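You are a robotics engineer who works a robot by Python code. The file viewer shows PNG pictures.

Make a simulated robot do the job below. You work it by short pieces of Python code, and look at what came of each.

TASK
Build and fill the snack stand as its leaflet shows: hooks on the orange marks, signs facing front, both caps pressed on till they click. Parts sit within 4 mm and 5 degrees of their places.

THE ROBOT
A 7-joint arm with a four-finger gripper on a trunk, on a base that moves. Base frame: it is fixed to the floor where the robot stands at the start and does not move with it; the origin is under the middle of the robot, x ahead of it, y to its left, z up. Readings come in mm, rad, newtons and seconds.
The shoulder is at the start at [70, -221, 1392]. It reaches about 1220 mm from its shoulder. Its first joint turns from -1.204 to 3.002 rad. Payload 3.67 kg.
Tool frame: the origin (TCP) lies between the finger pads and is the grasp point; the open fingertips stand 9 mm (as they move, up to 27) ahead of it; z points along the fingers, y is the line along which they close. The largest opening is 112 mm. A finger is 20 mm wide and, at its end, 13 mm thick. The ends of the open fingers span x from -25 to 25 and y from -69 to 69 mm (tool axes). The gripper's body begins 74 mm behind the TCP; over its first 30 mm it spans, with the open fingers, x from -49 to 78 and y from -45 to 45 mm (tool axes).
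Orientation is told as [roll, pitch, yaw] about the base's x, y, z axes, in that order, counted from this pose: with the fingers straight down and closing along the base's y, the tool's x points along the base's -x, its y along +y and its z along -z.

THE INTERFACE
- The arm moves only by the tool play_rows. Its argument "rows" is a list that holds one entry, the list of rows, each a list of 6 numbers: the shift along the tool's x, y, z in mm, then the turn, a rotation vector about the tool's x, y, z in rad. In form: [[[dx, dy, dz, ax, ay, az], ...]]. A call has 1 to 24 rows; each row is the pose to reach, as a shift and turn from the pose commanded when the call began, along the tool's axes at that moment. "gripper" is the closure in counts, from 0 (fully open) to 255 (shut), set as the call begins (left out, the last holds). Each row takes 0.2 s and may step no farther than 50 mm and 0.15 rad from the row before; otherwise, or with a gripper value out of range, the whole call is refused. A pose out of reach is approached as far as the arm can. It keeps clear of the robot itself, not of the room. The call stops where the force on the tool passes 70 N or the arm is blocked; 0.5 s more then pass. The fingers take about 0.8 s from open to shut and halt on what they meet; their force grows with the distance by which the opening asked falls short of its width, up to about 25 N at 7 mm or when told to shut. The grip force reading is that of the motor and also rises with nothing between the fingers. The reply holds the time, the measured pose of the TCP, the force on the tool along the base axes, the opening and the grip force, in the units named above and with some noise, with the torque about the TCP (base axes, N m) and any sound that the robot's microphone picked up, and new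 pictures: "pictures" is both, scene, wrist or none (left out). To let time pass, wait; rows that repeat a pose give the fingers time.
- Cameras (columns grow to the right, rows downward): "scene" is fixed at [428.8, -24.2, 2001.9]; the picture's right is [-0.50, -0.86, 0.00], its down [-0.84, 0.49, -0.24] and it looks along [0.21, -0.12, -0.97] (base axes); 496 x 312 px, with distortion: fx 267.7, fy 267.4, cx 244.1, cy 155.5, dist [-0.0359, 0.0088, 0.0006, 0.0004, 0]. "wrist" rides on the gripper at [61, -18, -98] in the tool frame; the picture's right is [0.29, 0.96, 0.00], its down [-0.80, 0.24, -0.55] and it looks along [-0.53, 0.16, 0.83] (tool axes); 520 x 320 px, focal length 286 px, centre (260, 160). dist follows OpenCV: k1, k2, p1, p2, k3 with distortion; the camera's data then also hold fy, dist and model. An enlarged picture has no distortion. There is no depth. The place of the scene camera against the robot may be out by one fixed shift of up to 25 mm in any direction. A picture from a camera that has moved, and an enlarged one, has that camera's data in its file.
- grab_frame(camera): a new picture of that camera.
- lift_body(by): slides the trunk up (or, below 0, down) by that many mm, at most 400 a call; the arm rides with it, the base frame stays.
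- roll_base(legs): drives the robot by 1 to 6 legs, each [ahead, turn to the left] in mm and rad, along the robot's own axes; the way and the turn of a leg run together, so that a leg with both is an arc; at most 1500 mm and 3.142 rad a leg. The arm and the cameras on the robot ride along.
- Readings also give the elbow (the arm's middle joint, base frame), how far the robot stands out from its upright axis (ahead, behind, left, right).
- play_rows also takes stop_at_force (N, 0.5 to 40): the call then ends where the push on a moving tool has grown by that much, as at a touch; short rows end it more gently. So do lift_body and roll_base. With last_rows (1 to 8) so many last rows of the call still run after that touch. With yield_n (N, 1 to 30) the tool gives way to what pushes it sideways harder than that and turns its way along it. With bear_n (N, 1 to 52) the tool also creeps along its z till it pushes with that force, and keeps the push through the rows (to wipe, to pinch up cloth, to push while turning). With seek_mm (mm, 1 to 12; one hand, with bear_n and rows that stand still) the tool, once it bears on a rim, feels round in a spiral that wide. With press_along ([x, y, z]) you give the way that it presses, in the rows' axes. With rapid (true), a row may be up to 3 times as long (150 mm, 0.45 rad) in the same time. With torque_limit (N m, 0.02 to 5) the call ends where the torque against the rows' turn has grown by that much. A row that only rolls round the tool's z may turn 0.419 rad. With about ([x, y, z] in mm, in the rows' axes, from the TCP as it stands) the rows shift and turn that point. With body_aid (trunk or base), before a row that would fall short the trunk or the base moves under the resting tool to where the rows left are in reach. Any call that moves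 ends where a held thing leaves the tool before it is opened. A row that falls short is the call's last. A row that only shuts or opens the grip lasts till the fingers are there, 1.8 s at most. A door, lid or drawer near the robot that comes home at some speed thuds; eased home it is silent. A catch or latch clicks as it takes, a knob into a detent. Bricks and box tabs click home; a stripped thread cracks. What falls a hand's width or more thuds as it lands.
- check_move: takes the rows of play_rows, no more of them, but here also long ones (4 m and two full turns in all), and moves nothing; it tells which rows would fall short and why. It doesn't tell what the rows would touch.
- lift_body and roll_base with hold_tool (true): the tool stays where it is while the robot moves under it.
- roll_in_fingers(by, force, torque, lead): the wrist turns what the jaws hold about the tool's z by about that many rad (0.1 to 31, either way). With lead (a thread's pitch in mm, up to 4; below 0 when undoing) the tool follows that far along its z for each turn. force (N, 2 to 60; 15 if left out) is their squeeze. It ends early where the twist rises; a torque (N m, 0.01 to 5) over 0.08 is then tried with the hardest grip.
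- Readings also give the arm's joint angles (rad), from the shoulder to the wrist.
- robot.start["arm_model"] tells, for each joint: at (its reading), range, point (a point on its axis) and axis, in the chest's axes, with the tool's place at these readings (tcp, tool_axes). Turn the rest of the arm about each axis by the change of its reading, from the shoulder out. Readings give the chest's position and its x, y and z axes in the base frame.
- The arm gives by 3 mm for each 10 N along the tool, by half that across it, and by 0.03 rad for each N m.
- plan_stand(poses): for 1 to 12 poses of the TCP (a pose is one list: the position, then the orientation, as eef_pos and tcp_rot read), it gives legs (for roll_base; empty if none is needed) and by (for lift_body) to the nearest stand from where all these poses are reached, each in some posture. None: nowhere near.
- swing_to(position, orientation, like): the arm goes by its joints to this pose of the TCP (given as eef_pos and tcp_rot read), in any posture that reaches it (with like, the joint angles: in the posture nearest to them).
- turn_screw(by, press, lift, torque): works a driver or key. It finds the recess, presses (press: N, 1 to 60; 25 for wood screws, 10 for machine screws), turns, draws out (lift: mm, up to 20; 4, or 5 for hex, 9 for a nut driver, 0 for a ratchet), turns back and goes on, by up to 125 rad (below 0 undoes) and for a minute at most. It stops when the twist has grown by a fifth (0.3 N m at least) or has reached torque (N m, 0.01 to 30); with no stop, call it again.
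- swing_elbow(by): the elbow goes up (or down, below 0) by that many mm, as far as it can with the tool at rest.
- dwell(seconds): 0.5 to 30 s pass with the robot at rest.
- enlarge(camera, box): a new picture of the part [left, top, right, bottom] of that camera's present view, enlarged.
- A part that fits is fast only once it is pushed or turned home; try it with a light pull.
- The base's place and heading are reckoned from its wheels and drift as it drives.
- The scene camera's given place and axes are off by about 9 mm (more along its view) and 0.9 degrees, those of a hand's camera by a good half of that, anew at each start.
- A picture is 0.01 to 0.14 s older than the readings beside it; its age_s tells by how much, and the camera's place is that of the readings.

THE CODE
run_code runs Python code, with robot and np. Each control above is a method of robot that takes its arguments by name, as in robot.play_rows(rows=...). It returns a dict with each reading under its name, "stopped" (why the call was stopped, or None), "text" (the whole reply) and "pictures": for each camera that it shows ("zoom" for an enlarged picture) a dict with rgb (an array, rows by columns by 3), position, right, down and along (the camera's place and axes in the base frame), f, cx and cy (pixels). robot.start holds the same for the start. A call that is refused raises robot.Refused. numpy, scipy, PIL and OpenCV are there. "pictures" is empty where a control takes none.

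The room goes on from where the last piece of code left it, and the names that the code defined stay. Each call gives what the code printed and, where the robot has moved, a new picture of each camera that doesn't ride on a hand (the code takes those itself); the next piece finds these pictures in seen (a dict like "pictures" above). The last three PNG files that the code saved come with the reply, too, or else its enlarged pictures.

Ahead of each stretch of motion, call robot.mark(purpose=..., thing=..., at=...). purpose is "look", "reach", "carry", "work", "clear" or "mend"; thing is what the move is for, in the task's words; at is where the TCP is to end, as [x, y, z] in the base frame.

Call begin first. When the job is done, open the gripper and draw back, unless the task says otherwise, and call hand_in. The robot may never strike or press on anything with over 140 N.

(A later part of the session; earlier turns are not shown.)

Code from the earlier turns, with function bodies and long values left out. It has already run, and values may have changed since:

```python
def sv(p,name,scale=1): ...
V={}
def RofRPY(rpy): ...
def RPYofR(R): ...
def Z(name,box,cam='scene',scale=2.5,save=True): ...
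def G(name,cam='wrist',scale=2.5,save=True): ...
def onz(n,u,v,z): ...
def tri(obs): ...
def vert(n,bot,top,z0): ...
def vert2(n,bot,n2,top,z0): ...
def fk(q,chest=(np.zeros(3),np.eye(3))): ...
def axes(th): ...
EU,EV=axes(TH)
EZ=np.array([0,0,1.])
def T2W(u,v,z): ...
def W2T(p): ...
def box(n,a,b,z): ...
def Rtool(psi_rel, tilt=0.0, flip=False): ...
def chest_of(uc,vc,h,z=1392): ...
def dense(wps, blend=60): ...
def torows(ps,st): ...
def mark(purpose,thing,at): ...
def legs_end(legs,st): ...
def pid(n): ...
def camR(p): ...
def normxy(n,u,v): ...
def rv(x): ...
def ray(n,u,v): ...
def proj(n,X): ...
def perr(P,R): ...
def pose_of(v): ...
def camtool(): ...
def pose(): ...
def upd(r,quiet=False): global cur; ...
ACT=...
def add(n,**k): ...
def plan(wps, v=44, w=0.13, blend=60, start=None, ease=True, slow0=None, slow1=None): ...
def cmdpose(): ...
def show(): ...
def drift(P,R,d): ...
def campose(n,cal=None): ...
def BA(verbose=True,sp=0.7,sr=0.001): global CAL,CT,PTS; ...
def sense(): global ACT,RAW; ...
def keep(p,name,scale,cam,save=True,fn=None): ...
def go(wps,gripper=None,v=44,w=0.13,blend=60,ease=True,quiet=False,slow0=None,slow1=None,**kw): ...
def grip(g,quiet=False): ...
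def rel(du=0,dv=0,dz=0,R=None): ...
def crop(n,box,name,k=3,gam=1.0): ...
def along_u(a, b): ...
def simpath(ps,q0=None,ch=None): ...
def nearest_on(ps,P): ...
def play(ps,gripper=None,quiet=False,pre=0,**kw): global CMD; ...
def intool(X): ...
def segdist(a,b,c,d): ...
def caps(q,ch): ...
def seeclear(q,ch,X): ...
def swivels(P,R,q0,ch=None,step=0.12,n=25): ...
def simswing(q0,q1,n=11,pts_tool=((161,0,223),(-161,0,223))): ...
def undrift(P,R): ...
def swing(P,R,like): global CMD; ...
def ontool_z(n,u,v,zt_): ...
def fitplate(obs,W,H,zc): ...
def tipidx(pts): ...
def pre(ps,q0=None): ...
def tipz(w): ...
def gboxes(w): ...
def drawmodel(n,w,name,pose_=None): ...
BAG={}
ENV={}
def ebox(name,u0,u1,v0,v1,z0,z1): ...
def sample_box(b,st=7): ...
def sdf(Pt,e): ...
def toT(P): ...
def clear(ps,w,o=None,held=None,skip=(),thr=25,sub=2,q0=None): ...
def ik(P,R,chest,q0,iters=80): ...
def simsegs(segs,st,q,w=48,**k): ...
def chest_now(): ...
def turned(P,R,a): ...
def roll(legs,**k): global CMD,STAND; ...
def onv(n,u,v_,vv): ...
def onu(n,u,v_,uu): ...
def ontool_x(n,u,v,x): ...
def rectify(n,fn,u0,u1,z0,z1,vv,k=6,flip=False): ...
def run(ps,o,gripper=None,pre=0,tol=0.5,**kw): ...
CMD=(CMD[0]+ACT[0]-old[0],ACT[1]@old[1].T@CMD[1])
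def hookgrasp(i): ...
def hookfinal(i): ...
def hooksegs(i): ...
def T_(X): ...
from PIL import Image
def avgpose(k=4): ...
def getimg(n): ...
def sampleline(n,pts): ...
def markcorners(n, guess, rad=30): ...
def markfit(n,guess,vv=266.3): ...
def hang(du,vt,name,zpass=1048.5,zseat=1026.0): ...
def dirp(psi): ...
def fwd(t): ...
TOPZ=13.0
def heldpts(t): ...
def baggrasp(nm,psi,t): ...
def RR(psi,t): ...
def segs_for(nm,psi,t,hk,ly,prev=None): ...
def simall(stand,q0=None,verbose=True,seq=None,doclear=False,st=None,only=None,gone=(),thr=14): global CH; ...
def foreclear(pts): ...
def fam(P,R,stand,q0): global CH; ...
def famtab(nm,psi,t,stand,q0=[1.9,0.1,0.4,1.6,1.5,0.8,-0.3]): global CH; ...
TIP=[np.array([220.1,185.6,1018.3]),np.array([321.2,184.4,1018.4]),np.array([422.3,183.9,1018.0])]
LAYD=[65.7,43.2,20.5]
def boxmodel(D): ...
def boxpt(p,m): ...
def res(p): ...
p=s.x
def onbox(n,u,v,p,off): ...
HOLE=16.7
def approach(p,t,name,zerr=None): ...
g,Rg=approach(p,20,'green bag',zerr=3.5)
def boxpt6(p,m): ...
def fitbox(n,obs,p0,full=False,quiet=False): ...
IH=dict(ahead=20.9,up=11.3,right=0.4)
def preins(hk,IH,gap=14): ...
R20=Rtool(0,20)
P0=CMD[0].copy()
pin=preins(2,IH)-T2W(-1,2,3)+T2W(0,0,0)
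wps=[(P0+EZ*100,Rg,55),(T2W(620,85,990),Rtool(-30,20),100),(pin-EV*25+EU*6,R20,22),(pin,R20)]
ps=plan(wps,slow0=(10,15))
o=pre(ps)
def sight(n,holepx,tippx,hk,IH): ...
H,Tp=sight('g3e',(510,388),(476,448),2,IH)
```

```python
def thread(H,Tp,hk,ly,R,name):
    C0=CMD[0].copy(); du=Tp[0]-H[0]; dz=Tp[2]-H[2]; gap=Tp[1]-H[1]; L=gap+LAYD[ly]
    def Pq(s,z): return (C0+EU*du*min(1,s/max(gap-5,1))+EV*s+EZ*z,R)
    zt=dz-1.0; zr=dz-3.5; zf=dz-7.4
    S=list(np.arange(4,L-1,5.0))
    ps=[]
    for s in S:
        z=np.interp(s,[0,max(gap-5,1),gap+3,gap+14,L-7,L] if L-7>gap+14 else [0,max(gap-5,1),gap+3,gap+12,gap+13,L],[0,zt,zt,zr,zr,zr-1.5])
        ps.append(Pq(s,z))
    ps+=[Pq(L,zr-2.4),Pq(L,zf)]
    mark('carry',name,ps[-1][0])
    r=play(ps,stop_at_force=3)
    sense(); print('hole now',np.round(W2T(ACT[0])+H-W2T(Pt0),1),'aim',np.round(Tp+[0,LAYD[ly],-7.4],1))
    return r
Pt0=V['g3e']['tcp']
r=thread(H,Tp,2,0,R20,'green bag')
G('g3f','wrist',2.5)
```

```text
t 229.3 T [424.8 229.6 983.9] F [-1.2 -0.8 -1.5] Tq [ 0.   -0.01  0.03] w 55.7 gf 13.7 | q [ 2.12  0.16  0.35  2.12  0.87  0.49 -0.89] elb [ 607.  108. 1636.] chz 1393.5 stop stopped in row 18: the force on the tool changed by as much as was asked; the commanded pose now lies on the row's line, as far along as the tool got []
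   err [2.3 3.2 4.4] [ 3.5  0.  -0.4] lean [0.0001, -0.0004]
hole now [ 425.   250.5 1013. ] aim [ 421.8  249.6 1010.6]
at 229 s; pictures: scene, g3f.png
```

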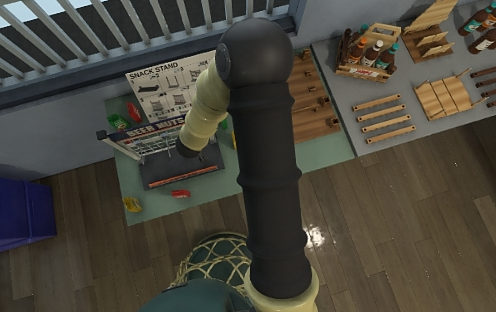

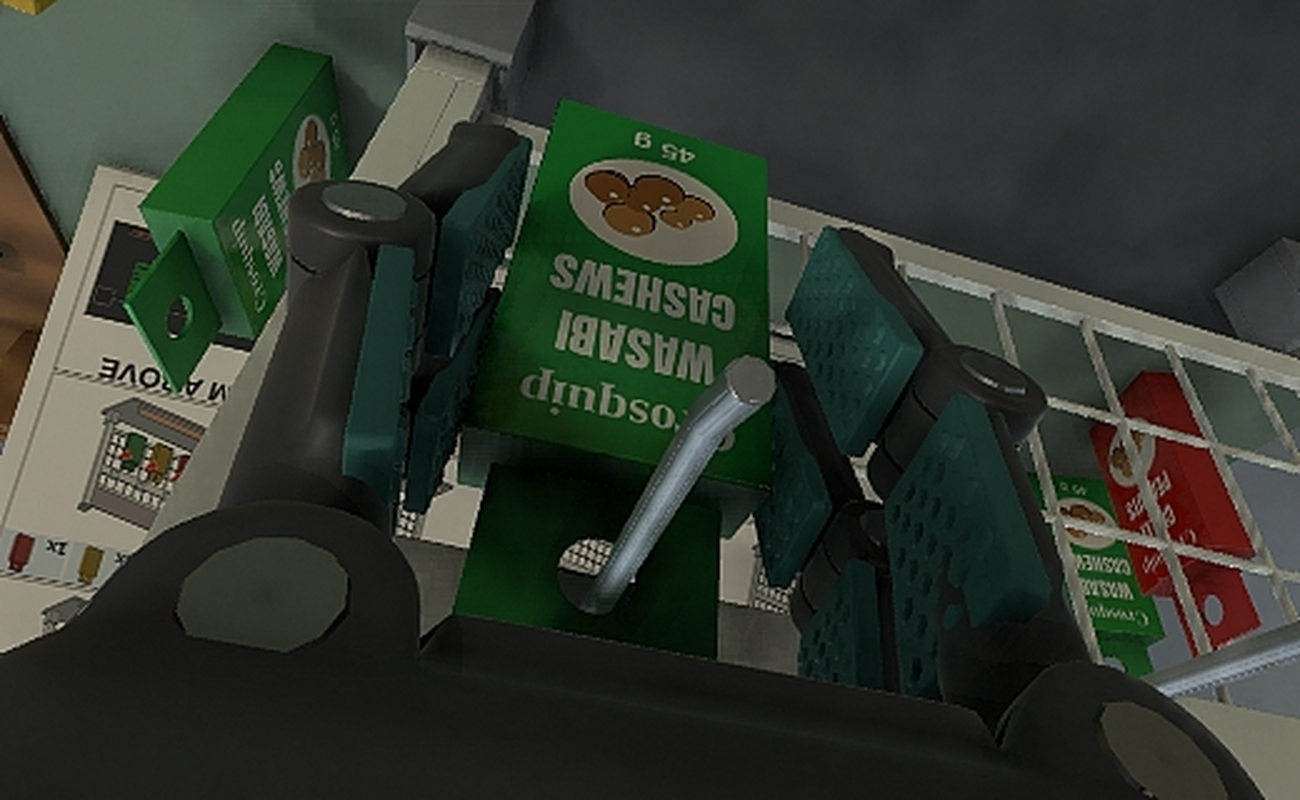

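```python
print('tip',T_(onv('g3f',750,381,183.9)),'rod at tab',T_(onv('g3f',603,596,249.5)), 'hole',T_(onv('g3f',597,574,250.5)))
mark('clear','green bag',T2W(422,142,1000))
grip(104)
sense()
G('g3g','wrist',2.5)
```

```text
tip [ 423.7  183.9 1020.1] rod at tab [ 423.4  249.5 1016.5] hole [ 424.8  250.5 1012.6]
t 229.8 T [422.6 228.6 985.4] F [-0.8  0.7 -0.2] Tq [-0.02  0.    0.03] w 66.5 gf 0.0 | q [ 2.12  0.16  0.35  2.12  0.87  0.49 -0.89] elb [ 602.  105. 1637.] chz 1393.5 stop None ['mean force: [-0.29, -0.21, 0.04]']
   err [0.1 2.2 5.9] [ 3.4 -0.1  0.5] lean [0.0001, -0.0003]
at 230 s; pictures: scene, g3g.png
```

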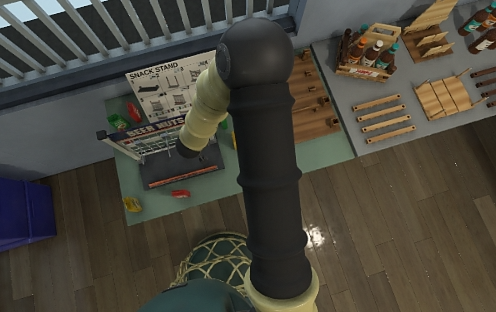

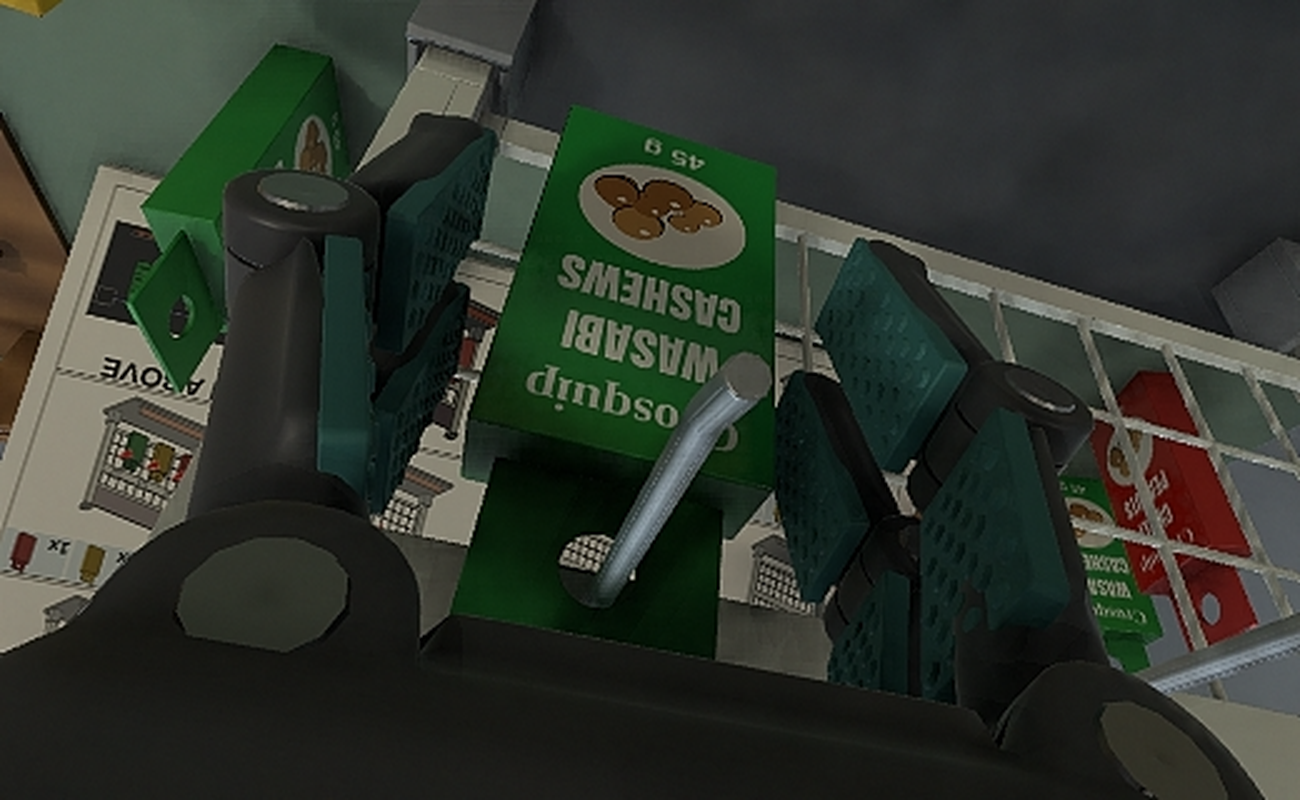

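```python
def hung(nm,hk,ly):
    ebox('hung_'+nm,TIP[hk][0]-27.7,TIP[hk][0]+27.7,TIP[hk][1]+LAYD[ly]-10.7,TIP[hk][1]+LAYD[ly]+10.7,894,994)
    ebox('hung_'+nm+'.',TIP[hk][0]-21.5,TIP[hk][0]+21.5,TIP[hk][1]+LAYD[ly]-1,TIP[hk][1]+LAYD[ly]+1,994,1026)
hung('green3',2,0)
def baggrasp(nm,psi,t):
    c=BAG[nm][0]
    return T2W(c[0],c[1],901.5-TOPZ)-dirp(psi)*fwd(t), Rtool(psi,t)
nm,psi,t='yel3',-30.2,20
g,Rg=baggrasp(nm,psi,t); pg=g-Rg[:,2]*70-EZ*4
C0=CMD[0].copy()
wps=[(C0-EV*100+EZ*22,R20,30),(pg-Rg[:,2]*55,Rg,45),(pg,Rg)]
ps=plan(wps,slow0=(10,16)); o=pre(ps); clear(ps,66,o)
```

```text
rows 13 qend [ 2.15  0.61  0.11  2.24  0.7   0.67 -0.68] margin [0.72 0.56 2.17 0.14 1.99 1.3  2.12] ikerr 0.0000 elb [ 826.   27. 1598.] tip [756 850]
clear {('postR', 'hand'): (5, 0), ('panel', 'hand'): (11, 0), ('hook2', 'hand'): (11, 0), ('grid', 'hand'): (12, 0), ('header', 'hand'): (24, 0), ('hung_green3', 'hand'): (5, 0), ('yel3', 'hand'): (19, 12)}
at 230 s; pictures: none, as the robot has not moved
```

```python
def bright(name,g=0.65):
    im=np.array(Image.open(name+'.png')).astype(np.float32)
    Image.fromarray(np.clip(255*(im/255)**g,0,255).astype(np.uint8)).save(name+'.png')
mark('reach','yellow bag',g)
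run(ps,o)
sense(); perr(pg,Rg)
Z('y3z',[130,10,390,180],'wrist',2.5); bright('y3z')
```

```text
t 233.5 T [673.4 146.  956.5] F [-1.1 -0.1 -0.3] Tq [0.   0.   0.01] w 66.5 gf 0.1 | q [ 2.16  0.6   0.11  2.25  0.7   0.66 -0.67] elb [ 823.   26. 1604.] chz 1393.0 stop None []
   err [-0.   2.2  6.2] [ 3.5 -2.4 -6.1] lean [0.0001, -0.0006]
at 234 s; pictures: scene, y3z.png
```

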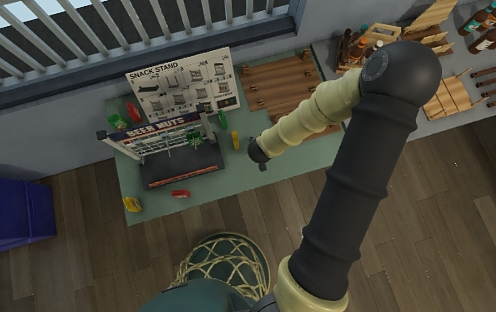

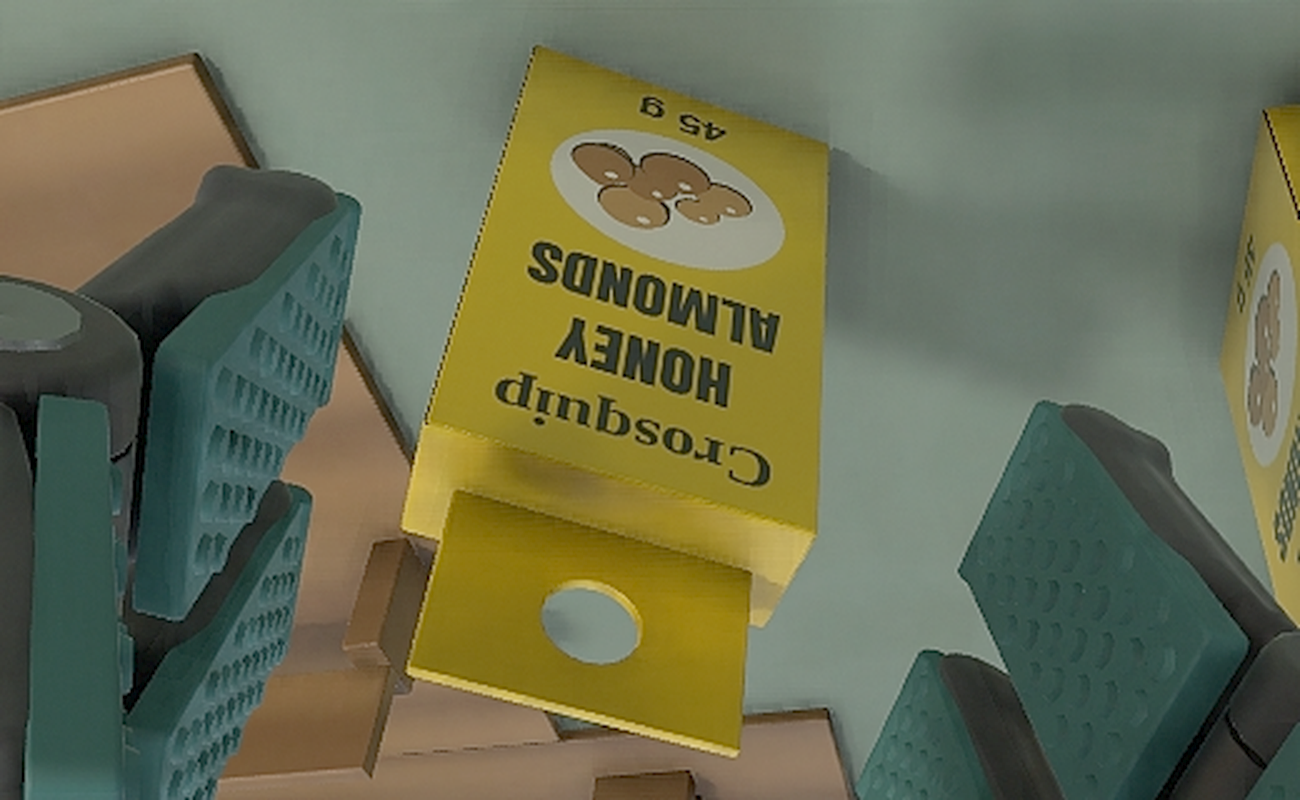

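```python
p=fitbox('y3z',dict(bR=(535,45),bL=(830,145),tR=(424,423),tL=(816,534),kR=(402,529),kL=(762,627),sR=(454,490),sL=(752,573),uR=(408,667),uL=(740,751),hole=(592,619)),[696,182,901.5,-30])
g,Rg=approach(p,20,'yellow bag',zerr=5.0)
G('y3b','wrist',2.5)
```

```text
y3z box [695.1 184.  901.1 -31.7] rms 1.7 | top rel TCP: right -1.6 ahead 43.7 up -55.4
t 235.2 T [684.9 165.5 888.5] F [0.2 1.  0.1] Tq [-0.04  0.04  0.01] w 66.5 gf 0.0 | q [ 2.    0.61  0.16  2.12  0.66  0.66 -0.64] elb [ 824.   52. 1536.] chz 1393.9 stop None []
   err [0.7 1.2 5.4] [ 3.6 -2.4 -1.9] lean [0.0001, -0.0007]
arrival: right 1.1 ahead -0.4 up 0.4
at 235 s; pictures: scene, y3b.png
```

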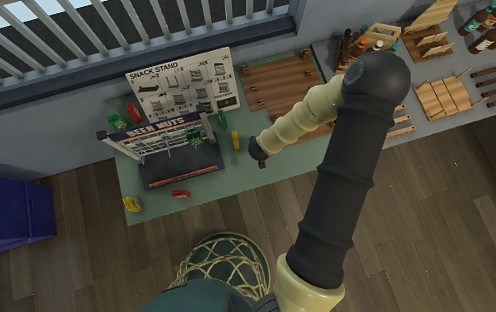

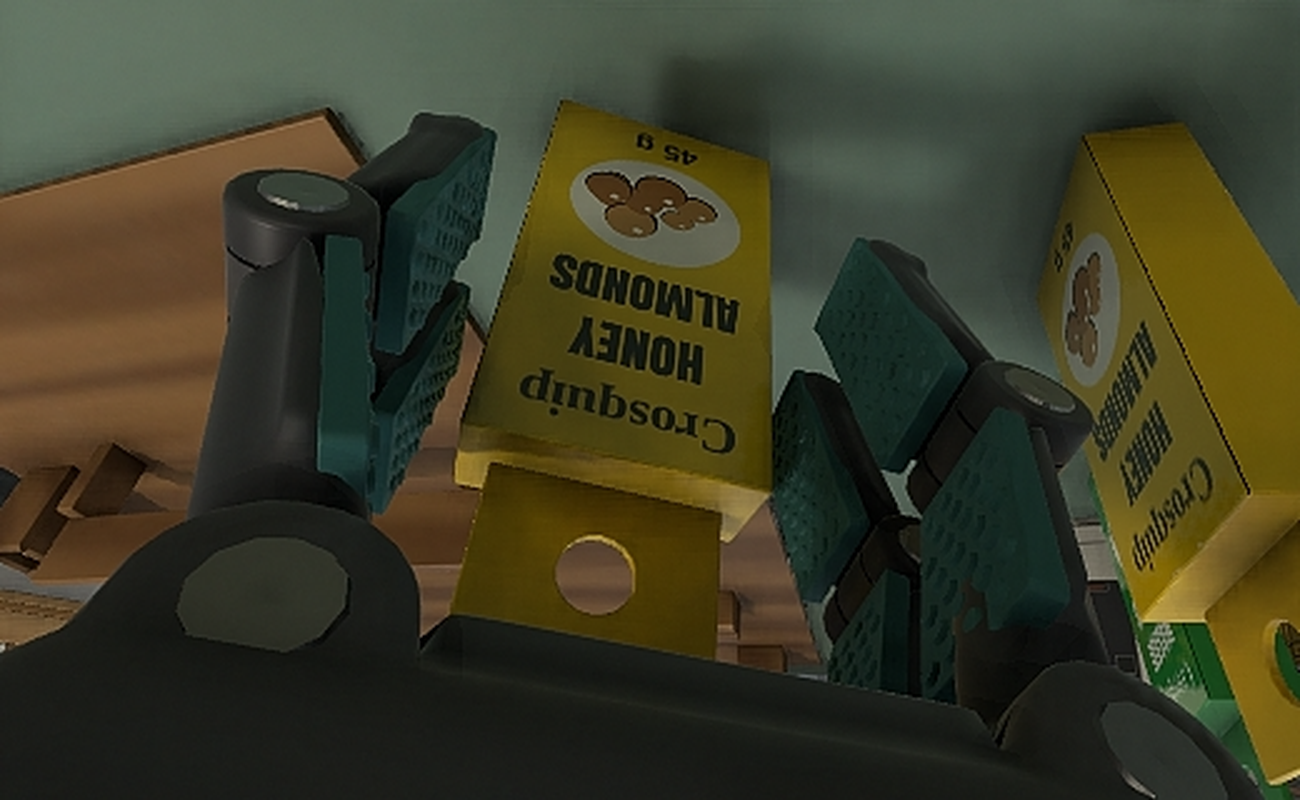

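```python
grip(139); sense()
G('y3c','wrist',2.5,save=False)
ENV.pop('yel3'); ENV.pop('yel3.')
IH=dict(ahead=20.7,up=11.7,right=0.3)
P0=CMD[0].copy()
def cmdfor(Pw,e=(-0.5,1.5,4.5)): return Pw-(EU*e[0]+EV*e[1]+EZ*e[2])
pin=cmdfor(preins(1,IH))
wps=[(P0+EZ*55,Rg,35),(T2W(600,125,980),Rtool(-12,20),70),(pin-EV*22+EU*8,R20,22),(pin,R20)]
ps=plan(wps,slow0=(10,15)); o=pre(ps); c=clear(ps,55,o,held=heldpts(20))
assert min(v[0] for k,v in c.items() if k[0] not in('table','panel'))>=10
mark('carry','yellow bag',T2W(TIP[1][0],TIP[1][1]+LAYD[0]-21,985))
run(ps,o)
sense(); print(T_(ACT[0]),T_(preins(1,IH)))
G('y3d','wrist',2.5)
Z('y3e',[170,170,310,270],'wrist',2)
```

```text
t 236.0 T [684.5 165.1 888.5] F [ 0.6 -0.3 -0.9] Tq [ 0.    0.02 -0.01] w 55.0 gf 14.0 | q [ 2.    0.61  0.16  2.12  0.66  0.66 -0.64] elb [ 827.   55. 1540.] chz 1393.9 stop None ['mean force: [-0.39, -0.23, 0.31]']
   err [0.3 0.9 5.4] [ 2.5 -1.9 -1.7] lean [0.0001, -0.0006]
rows 14 qend [ 2.07  0.05  0.54  2.21  0.93  0.69 -0.76] margin [0.81 0.46 2.03 0.16 1.93 1.27 2.24] ikerr 0.0000 elb [ 543.  119. 1617.] tip [762 815]
clear {('table', 'held'): (8, 0), ('hook1', 'held'): (15, 13)}
t 240.0 T [321.1 151.5 989.6] F [-1.2  0.5 -0.5] Tq [-0.04  0.02  0.  ] w 55.0 gf 13.7 | q [ 2.08  0.05  0.54  2.21  0.93  0.69 -0.77] elb [ 544.  117. 1623.] chz 1395.5 stop None []
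   err [-0.3  3.3  5.3] [ 7.5 -0.8 -2.1] lean [0.0001, -0.0004]
[321.1 151.5 989.6] [320.9 149.7 988.8]
at 240 s; pictures: scene, y3d.png, y3e.png
```

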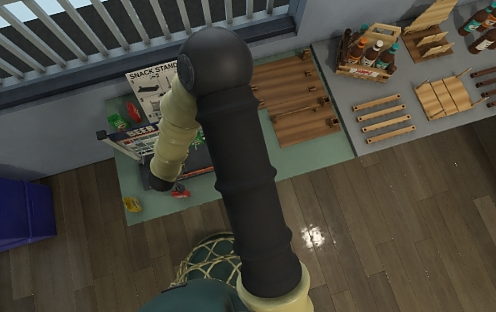

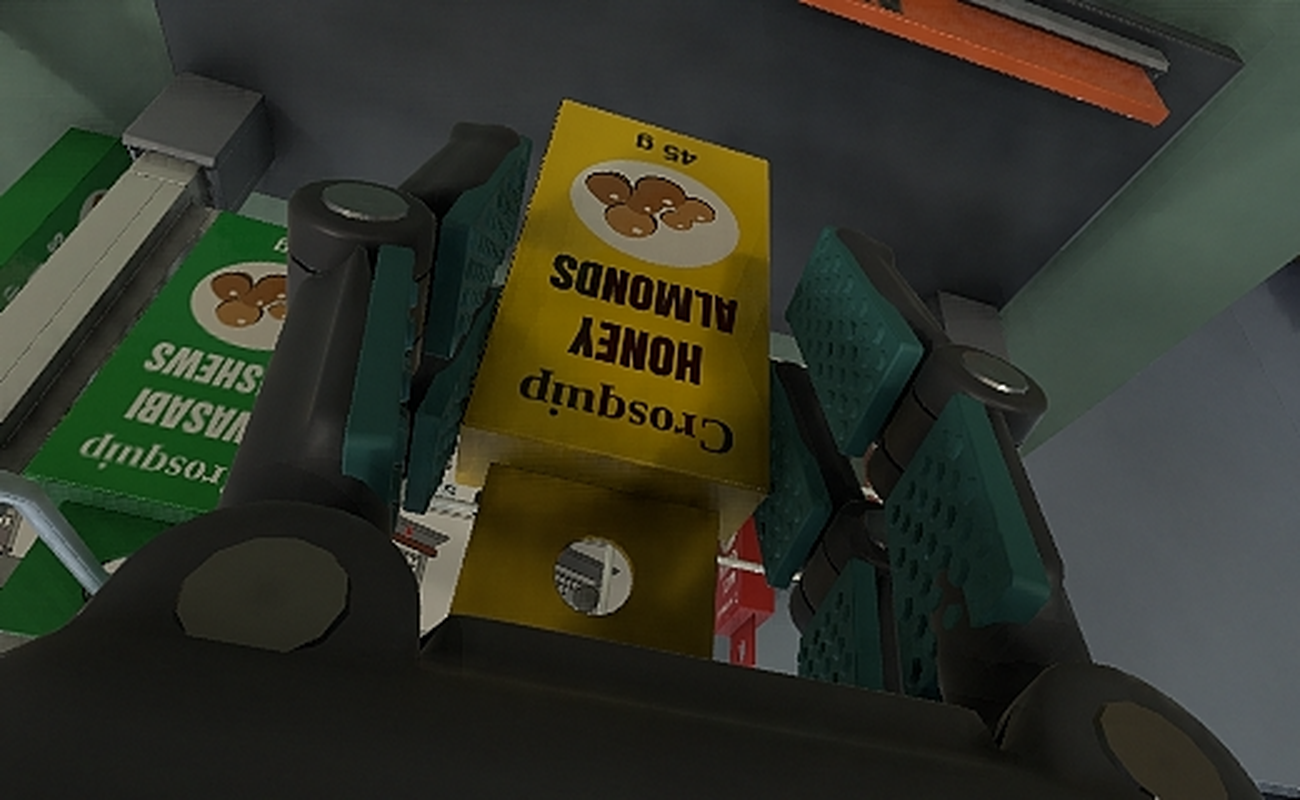

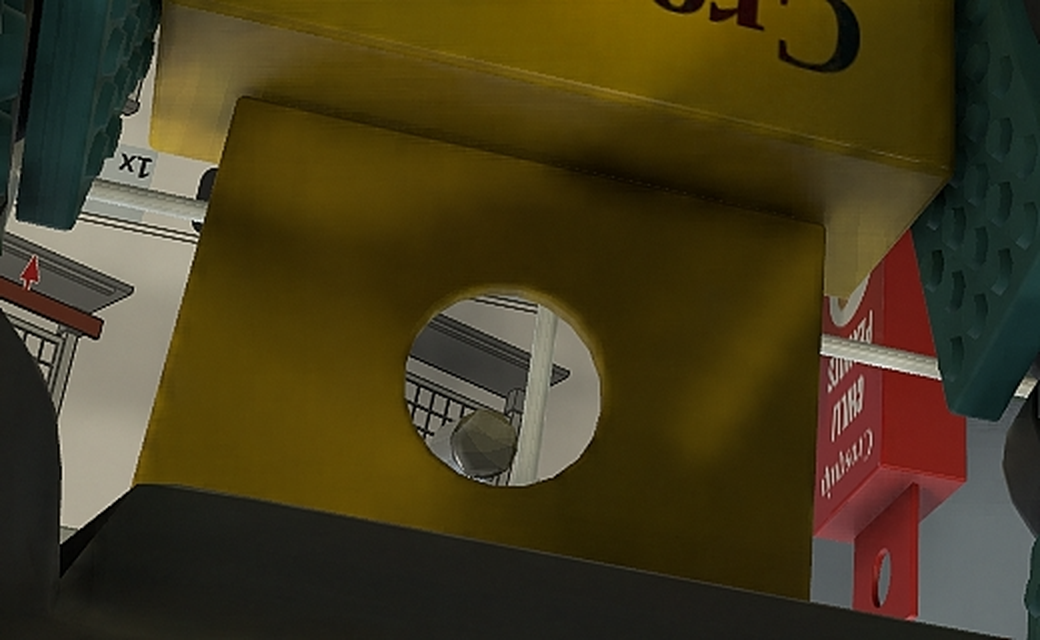

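```python
def thread(n,H,Tp,hk,ly,R,name,ubias=-0.7,depth=None):
    C0=CMD[0].copy(); du=Tp[0]-H[0]; dz=Tp[2]-H[2]; gap=Tp[1]-H[1]; D=LAYD[ly] if depth is None else depth; L=gap+D
    def Pq(s,z): return (C0+EU*(du*min(1,s/max(gap-5,1))+ubias*s/80)+EV*s+EZ*z,R)
    zt=dz-1.0; zr=dz-3.5; zf=dz-7.2
    N=int(np.ceil((L-1.5)/5.0)); S=np.linspace(0,L-1.5,N+1)[1:]
    ps=[]
    for s in S:
        z=np.interp(s,[0,max(gap-5,1),gap+3,gap+14,L-7,L] if L-7>gap+14 else [0,max(gap-5,1),gap+3,gap+12,gap+13,L],[0,zt,zt,zr,zr,zr-1.8])
        ps.append(Pq(s,z))
    ps+=[Pq(L,zr-2.7),Pq(L,zf)]
    mark('carry',name,ps[-1][0])
    r=play(ps,stop_at_force=3)
    sense(); print('rows',len(ps),'hole now',np.round(W2T(ACT[0])+H-W2T(V[n]['tcp']),1),'aim',np.round(Tp+[0,D,-7.2],1))
    return r
H,Tp=sight('y3e',(503,390),(484,443),1,IH)
r=thread('y3e',H,Tp,1,0,R20,'yellow bag')
G('y3f','wrist',2.5)
```

```text
tcp [321.1 151.5 989.6] hole [ 321.7  172.2 1019. ] tip [ 320.7  184.4 1018.1] nominal [ 321.2  184.4 1018.4] tip-hole [-1.  12.2 -0.9]
t 244.2 T [320.8 229.2 985.4] F [-0.2 -0.3 -0.2] Tq [-0.02 -0.03 -0.01] w 55.0 gf 13.8 | q [ 2.09  0.02  0.48  2.05  1.06  0.55 -0.92] elb [ 526.  117. 1624.] chz 1395.6 stop stopped in row 18: the force on the tool changed by as much as was asked; the commanded pose now lies on the row's line, as far along as the tool got []
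   err [1.1 4.6 6.9] [ 8.4  0.  -1.6] lean [0.0001, -0.0002]
rows 18 hole now [ 321.4  249.9 1014.8] aim [ 320.7  250.1 1010.9]
at 244 s; pictures: scene, y3f.png
```

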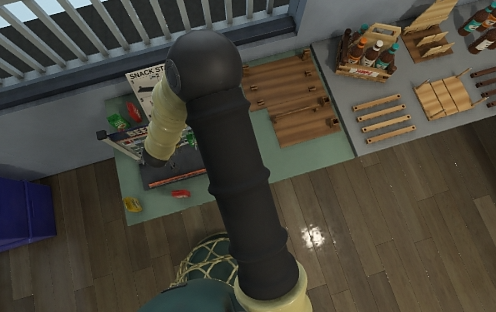

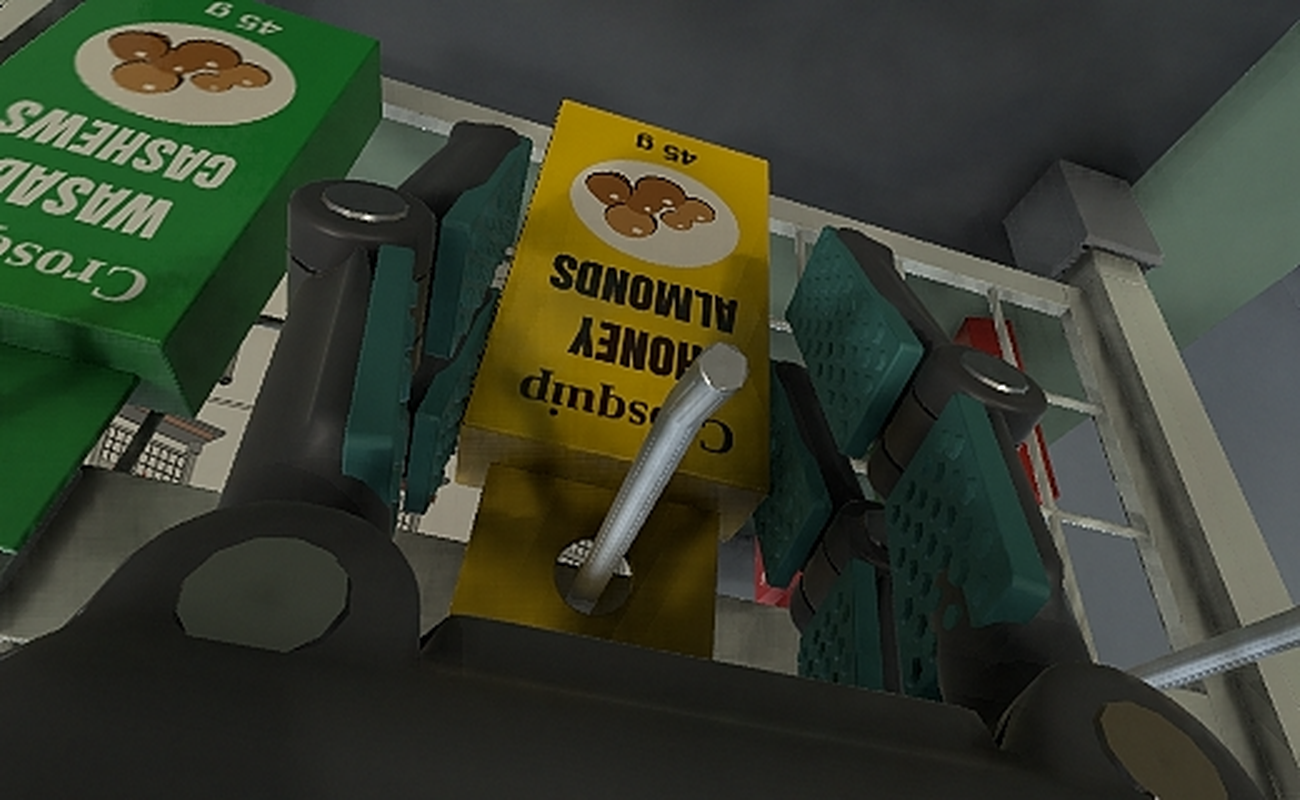

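```python
mark('clear','yellow bag',T2W(321,129,1005))
grip(104); sense()
G('y3g','wrist',2.5)
hung('yel3',1,0)
nm,psi,t='red3',-9.8,20
g,Rg=baggrasp(nm,psi,t); pg=g-Rg[:,2]*70-EZ*4
C0=CMD[0].copy()
wps=[(C0-EV*100+EZ*22,R20,30),(pg-Rg[:,2]*40,Rg,40),(pg,Rg)]
ps=plan(wps,slow0=(10,16)); o=pre(ps); c=clear(ps,66,o)
```

```text
t 244.8 T [320.4 229.8 985.4] F [ 0.1  0.8 -0.4] Tq [-0.01 -0.04  0.  ] w 66.9 gf 0.1 | q [ 2.09  0.02  0.48  2.05  1.06  0.55 -0.92] elb [ 526.  117. 1624.] chz 1395.6 stop None ['mean force: [-0.04, 0.51, -0.17]']
   err [0.7 5.2 6.9] [ 6.4 -0.4 -1.1] lean [0.0001, -0.0002]
rows 9 qend [ 1.92 -0.05  0.65  2.34  0.89  0.99 -0.38] margin [0.87 0.35 1.89 0.14 1.81 1.02 2.09] ikerr 0.0000 elb [ 486.  145. 1544.] tip [308 861]
clear {('panel', 'hand'): (11, 0), ('hook1', 'hand'): (11, 0), ('grid', 'hand'): (11, 0), ('header', 'hand'): (23, 0), ('hung_green3', 'hand'): (20, 0), ('hung_yel3', 'hand'): (4, 0), ('red3', 'hand'): (19, 8)}
at 245 s; pictures: scene, y3g.png
```

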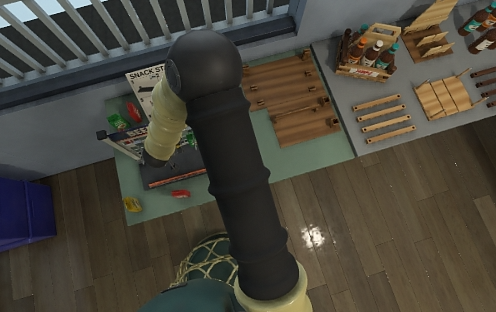

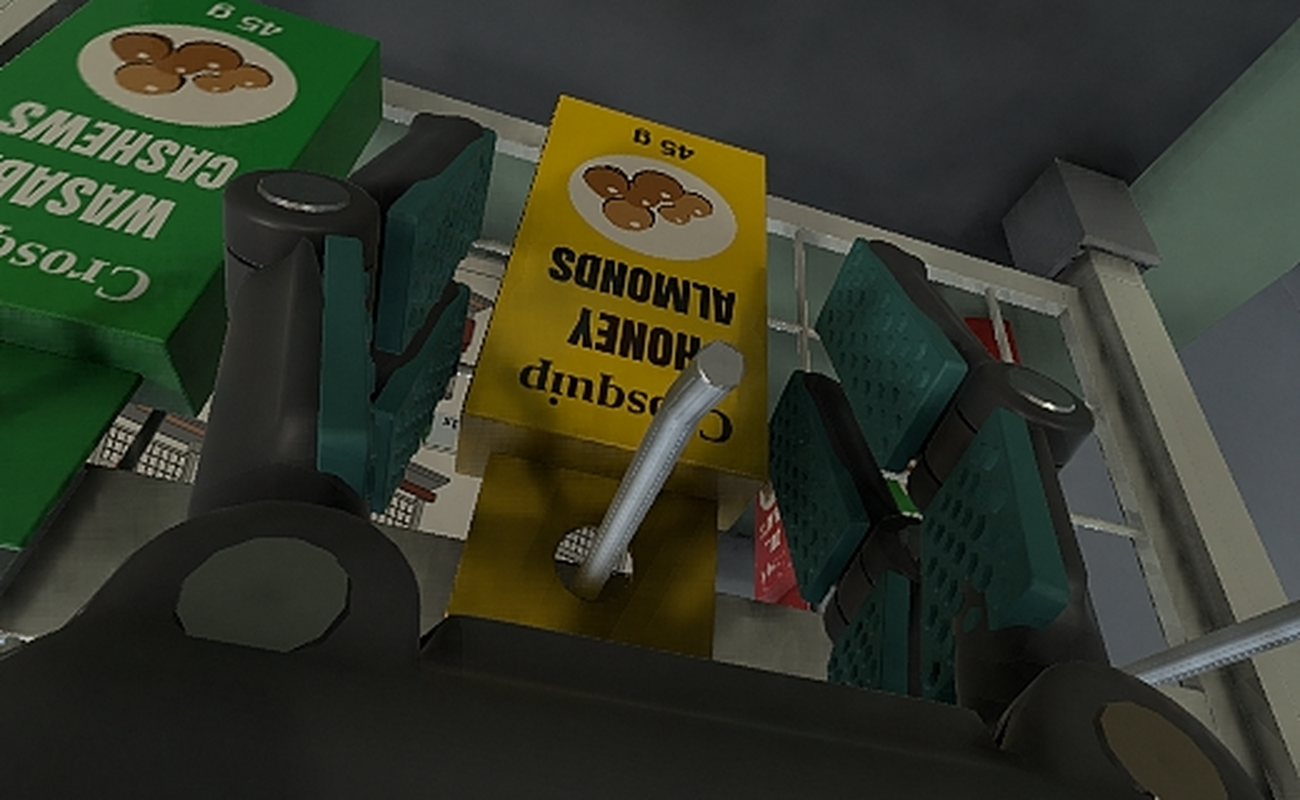

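```python
mark('reach','red bag',g)
run(ps,o)
sense(); perr(pg,Rg)
G('r3a','wrist',2.5)
Z('r3z',[130,10,390,180],'wrist',2.5); bright('r3z')
```

```text
t 247.2 T [290.2  22.4 955.6] F [-0.5 -0.3 -0.1] Tq [ 0.02 -0.04  0.  ] w 66.9 gf 0.1 | q [ 1.94 -0.06  0.65  2.35  0.89  0.98 -0.37] elb [ 484.  145. 1553.] chz 1395.2 stop None []
   err [-0.5  2.6  5.3] [ 7.7 -1.  -6.2] lean [0.0002, -0.0001]
at 247 s; pictures: scene, r3a.png, r3z.png
```

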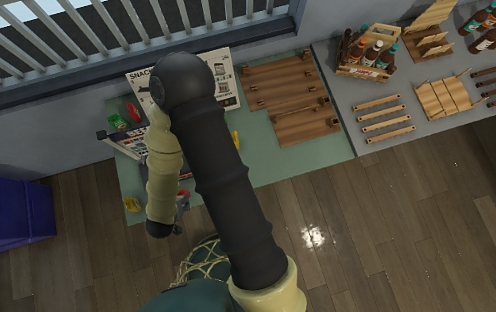

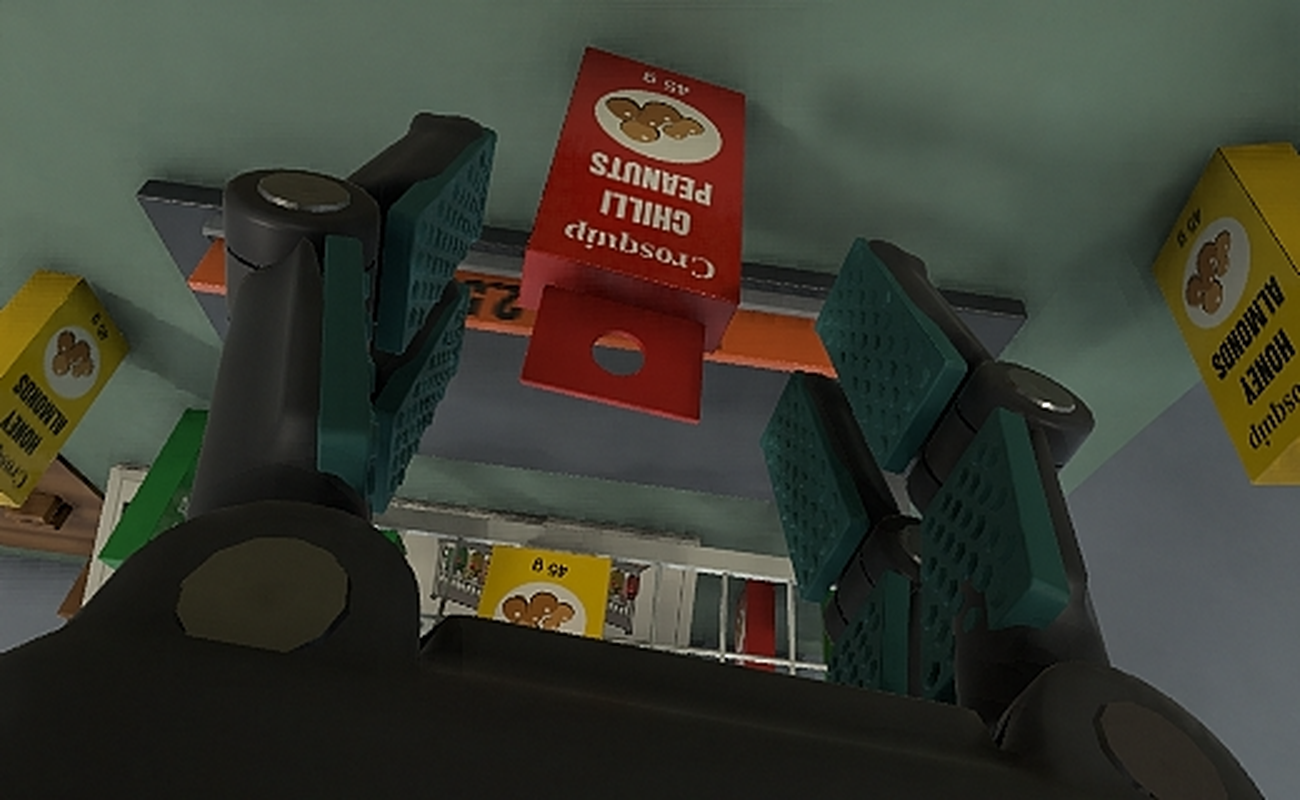

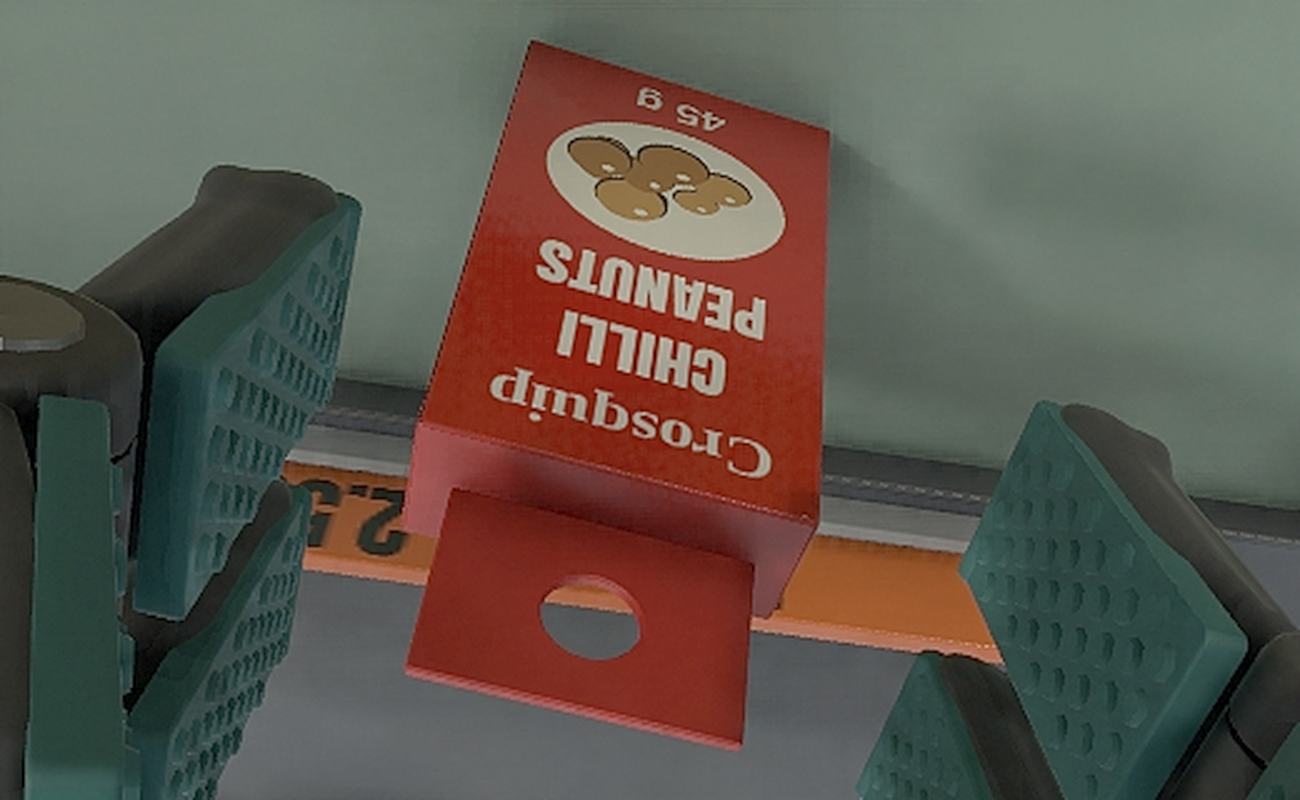

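```python
p=fitbox('r3z',dict(bR=(530,40),bL=(830,130),tR=(418,422),tL=(818,522),kR=(402,530),kL=(768,617),sR=(452,488),sL=(754,564),uR=(405,666),uL=(743,741),hole=(591,615)),[298,64,901.5,-10])
g,Rg=approach(p,20,'red bag',zerr=5.3)
G('r3b','wrist',2.5)
```

```text
r3z box [297.4  64.3 900.6  -8.9] rms 1.7 | top rel TCP: right 0.6 ahead 42.5 up -55.0
t 248.7 T [294.9  47.5 888.6] F [-0.2  0.3 -0.3] Tq [ 0.05 -0.01 -0.03] w 66.9 gf 0.1 | q [ 1.82 -0.06  0.57  2.23  0.79  0.96 -0.39] elb [ 483.  158. 1492.] chz 1395.5 stop None []
   err [0.2 6.2 6.4] [ 9.1 -1.3 -4.9] lean [0.0003, -0.0004]
arrival: right 0.1 ahead 3.7 up 1.1
at 249 s; pictures: scene, r3b.png
```

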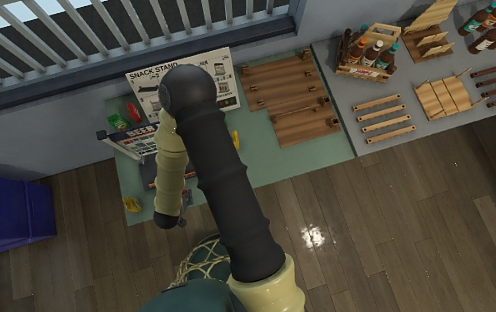

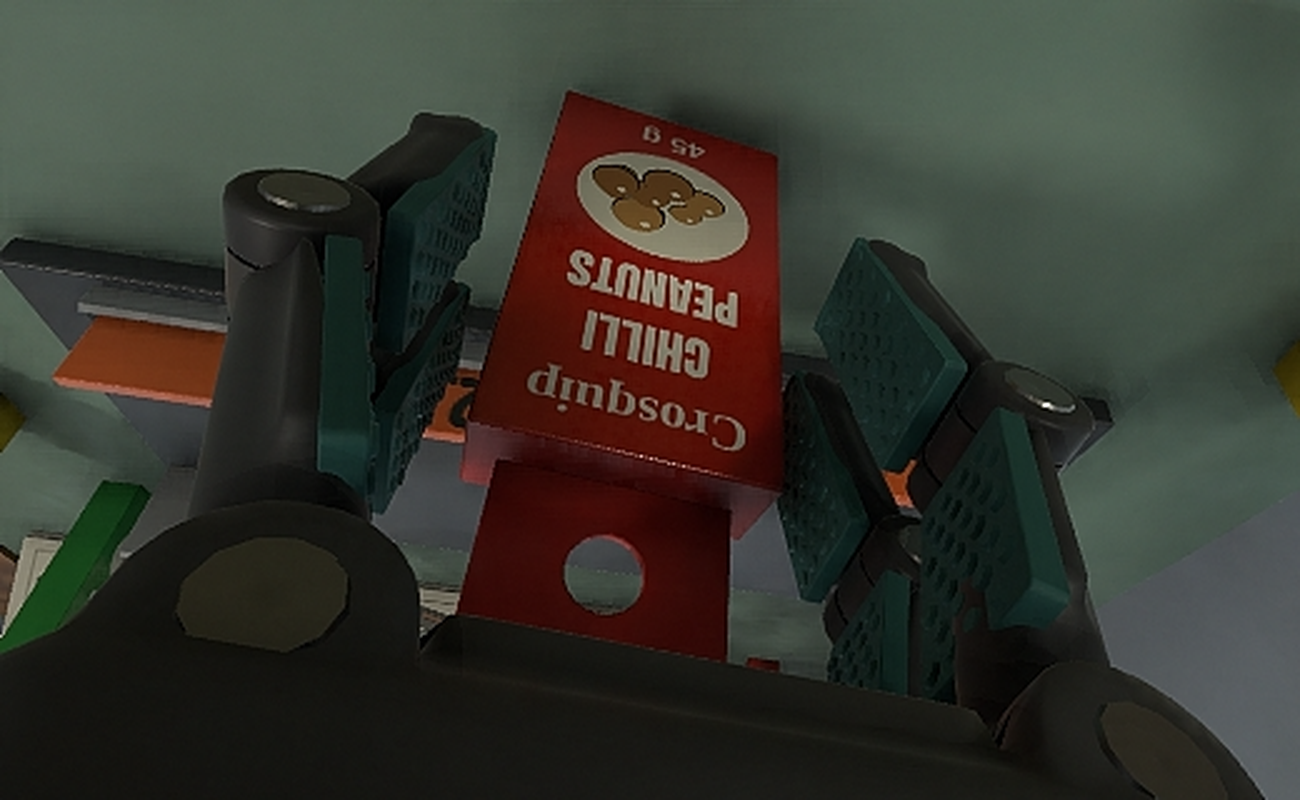

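```python
def inhand(n,obs,p0):
    p=fitbox(n,obs,p0); d=dirp(p[3]); rel_=T2W(*p[:3])-V[n]['tcp']
    return dict(right=0.3,ahead=float(rel_@d),up=float(rel_[2]))
IH=inhand('r3b',dict(bR=(569,91),bL=(779,155),tR=(468,421),tL=(783,492),kR=(461,480),kL=(742,540),sR=(497,460),sL=(731,510),hole=(604,574)),p)
grip(139); sense()
G('r3c','wrist',2.5,save=False)
ENV.pop('red3'); ENV.pop('red3.')
P0=CMD[0].copy()
pin=cmdfor(preins(0,IH),(-0.3,3.5,5.3))
wps=[(P0+EZ*70,Rg,45),(pin-EV*30+EU*4,R20,25),(pin,R20)]
ps=plan(wps,slow0=(10,15)); o=pre(ps); c=clear(ps,55,o,held=heldpts(20))
assert min(v[0] for k,v in c.items() if k[0] not in('table','panel'))>=10
mark('carry','red bag',T2W(TIP[0][0],TIP[0][1]+LAYD[0]-21,985))
run(ps,o)
sense(); print(T_(ACT[0]),T_(preins(0,IH)))
G('r3d','wrist',2.5)
Z('r3e',[170,170,310,270],'wrist',2)
```

```text
r3b box [296.9  66.1 901.4  -8.9] rms 1.3 | top rel TCP: right -0.9 ahead 18.7 up 12.7
t 250.0 T [296.   46.6 887.9] F [ 2.  -0.5  3.7] Tq [ 0.04  0.   -0.04] w 55.0 gf 13.4 | q [ 1.82 -0.06  0.57  2.23  0.8   0.96 -0.39] elb [ 482.  155. 1489.] chz 1395.6 stop None ['mean force: [-0.05, 0.13, 0.76]']
   err [1.3 5.3 5.6] [ 7.  -2.2 -3.9] lean [0.0, -0.0003]
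rows 8 qend [ 2.06 -0.11  0.63  2.09  1.11  0.69 -0.8 ] margin [0.91 0.29 1.92 0.23 1.75 1.05 2.21] ikerr 0.0000 elb [ 453.  116. 1610.] tip [238 815]
clear {('table', 'held'): (7, 0), ('hook0', 'held'): (13, 7), ('hook0', 'hand'): (25, 7)}
t 252.0 T [220.5 156.3 988.4] F [0.  0.  0.2] Tq [-0.    0.01  0.01] w 55.0 gf 14.4 | q [ 2.06 -0.11  0.64  2.08  1.14  0.69 -0.82] elb [ 456.  116. 1611.] chz 1395.6 stop None []
   err [0.4 6.9 6. ] [ 2.5 -2.4 -2.6] lean [0.0002, -0.0001]
[220.5 156.3 988.4] [219.8 152.9 987.7]
at 252 s; pictures: scene, r3d.png, r3e.png
```

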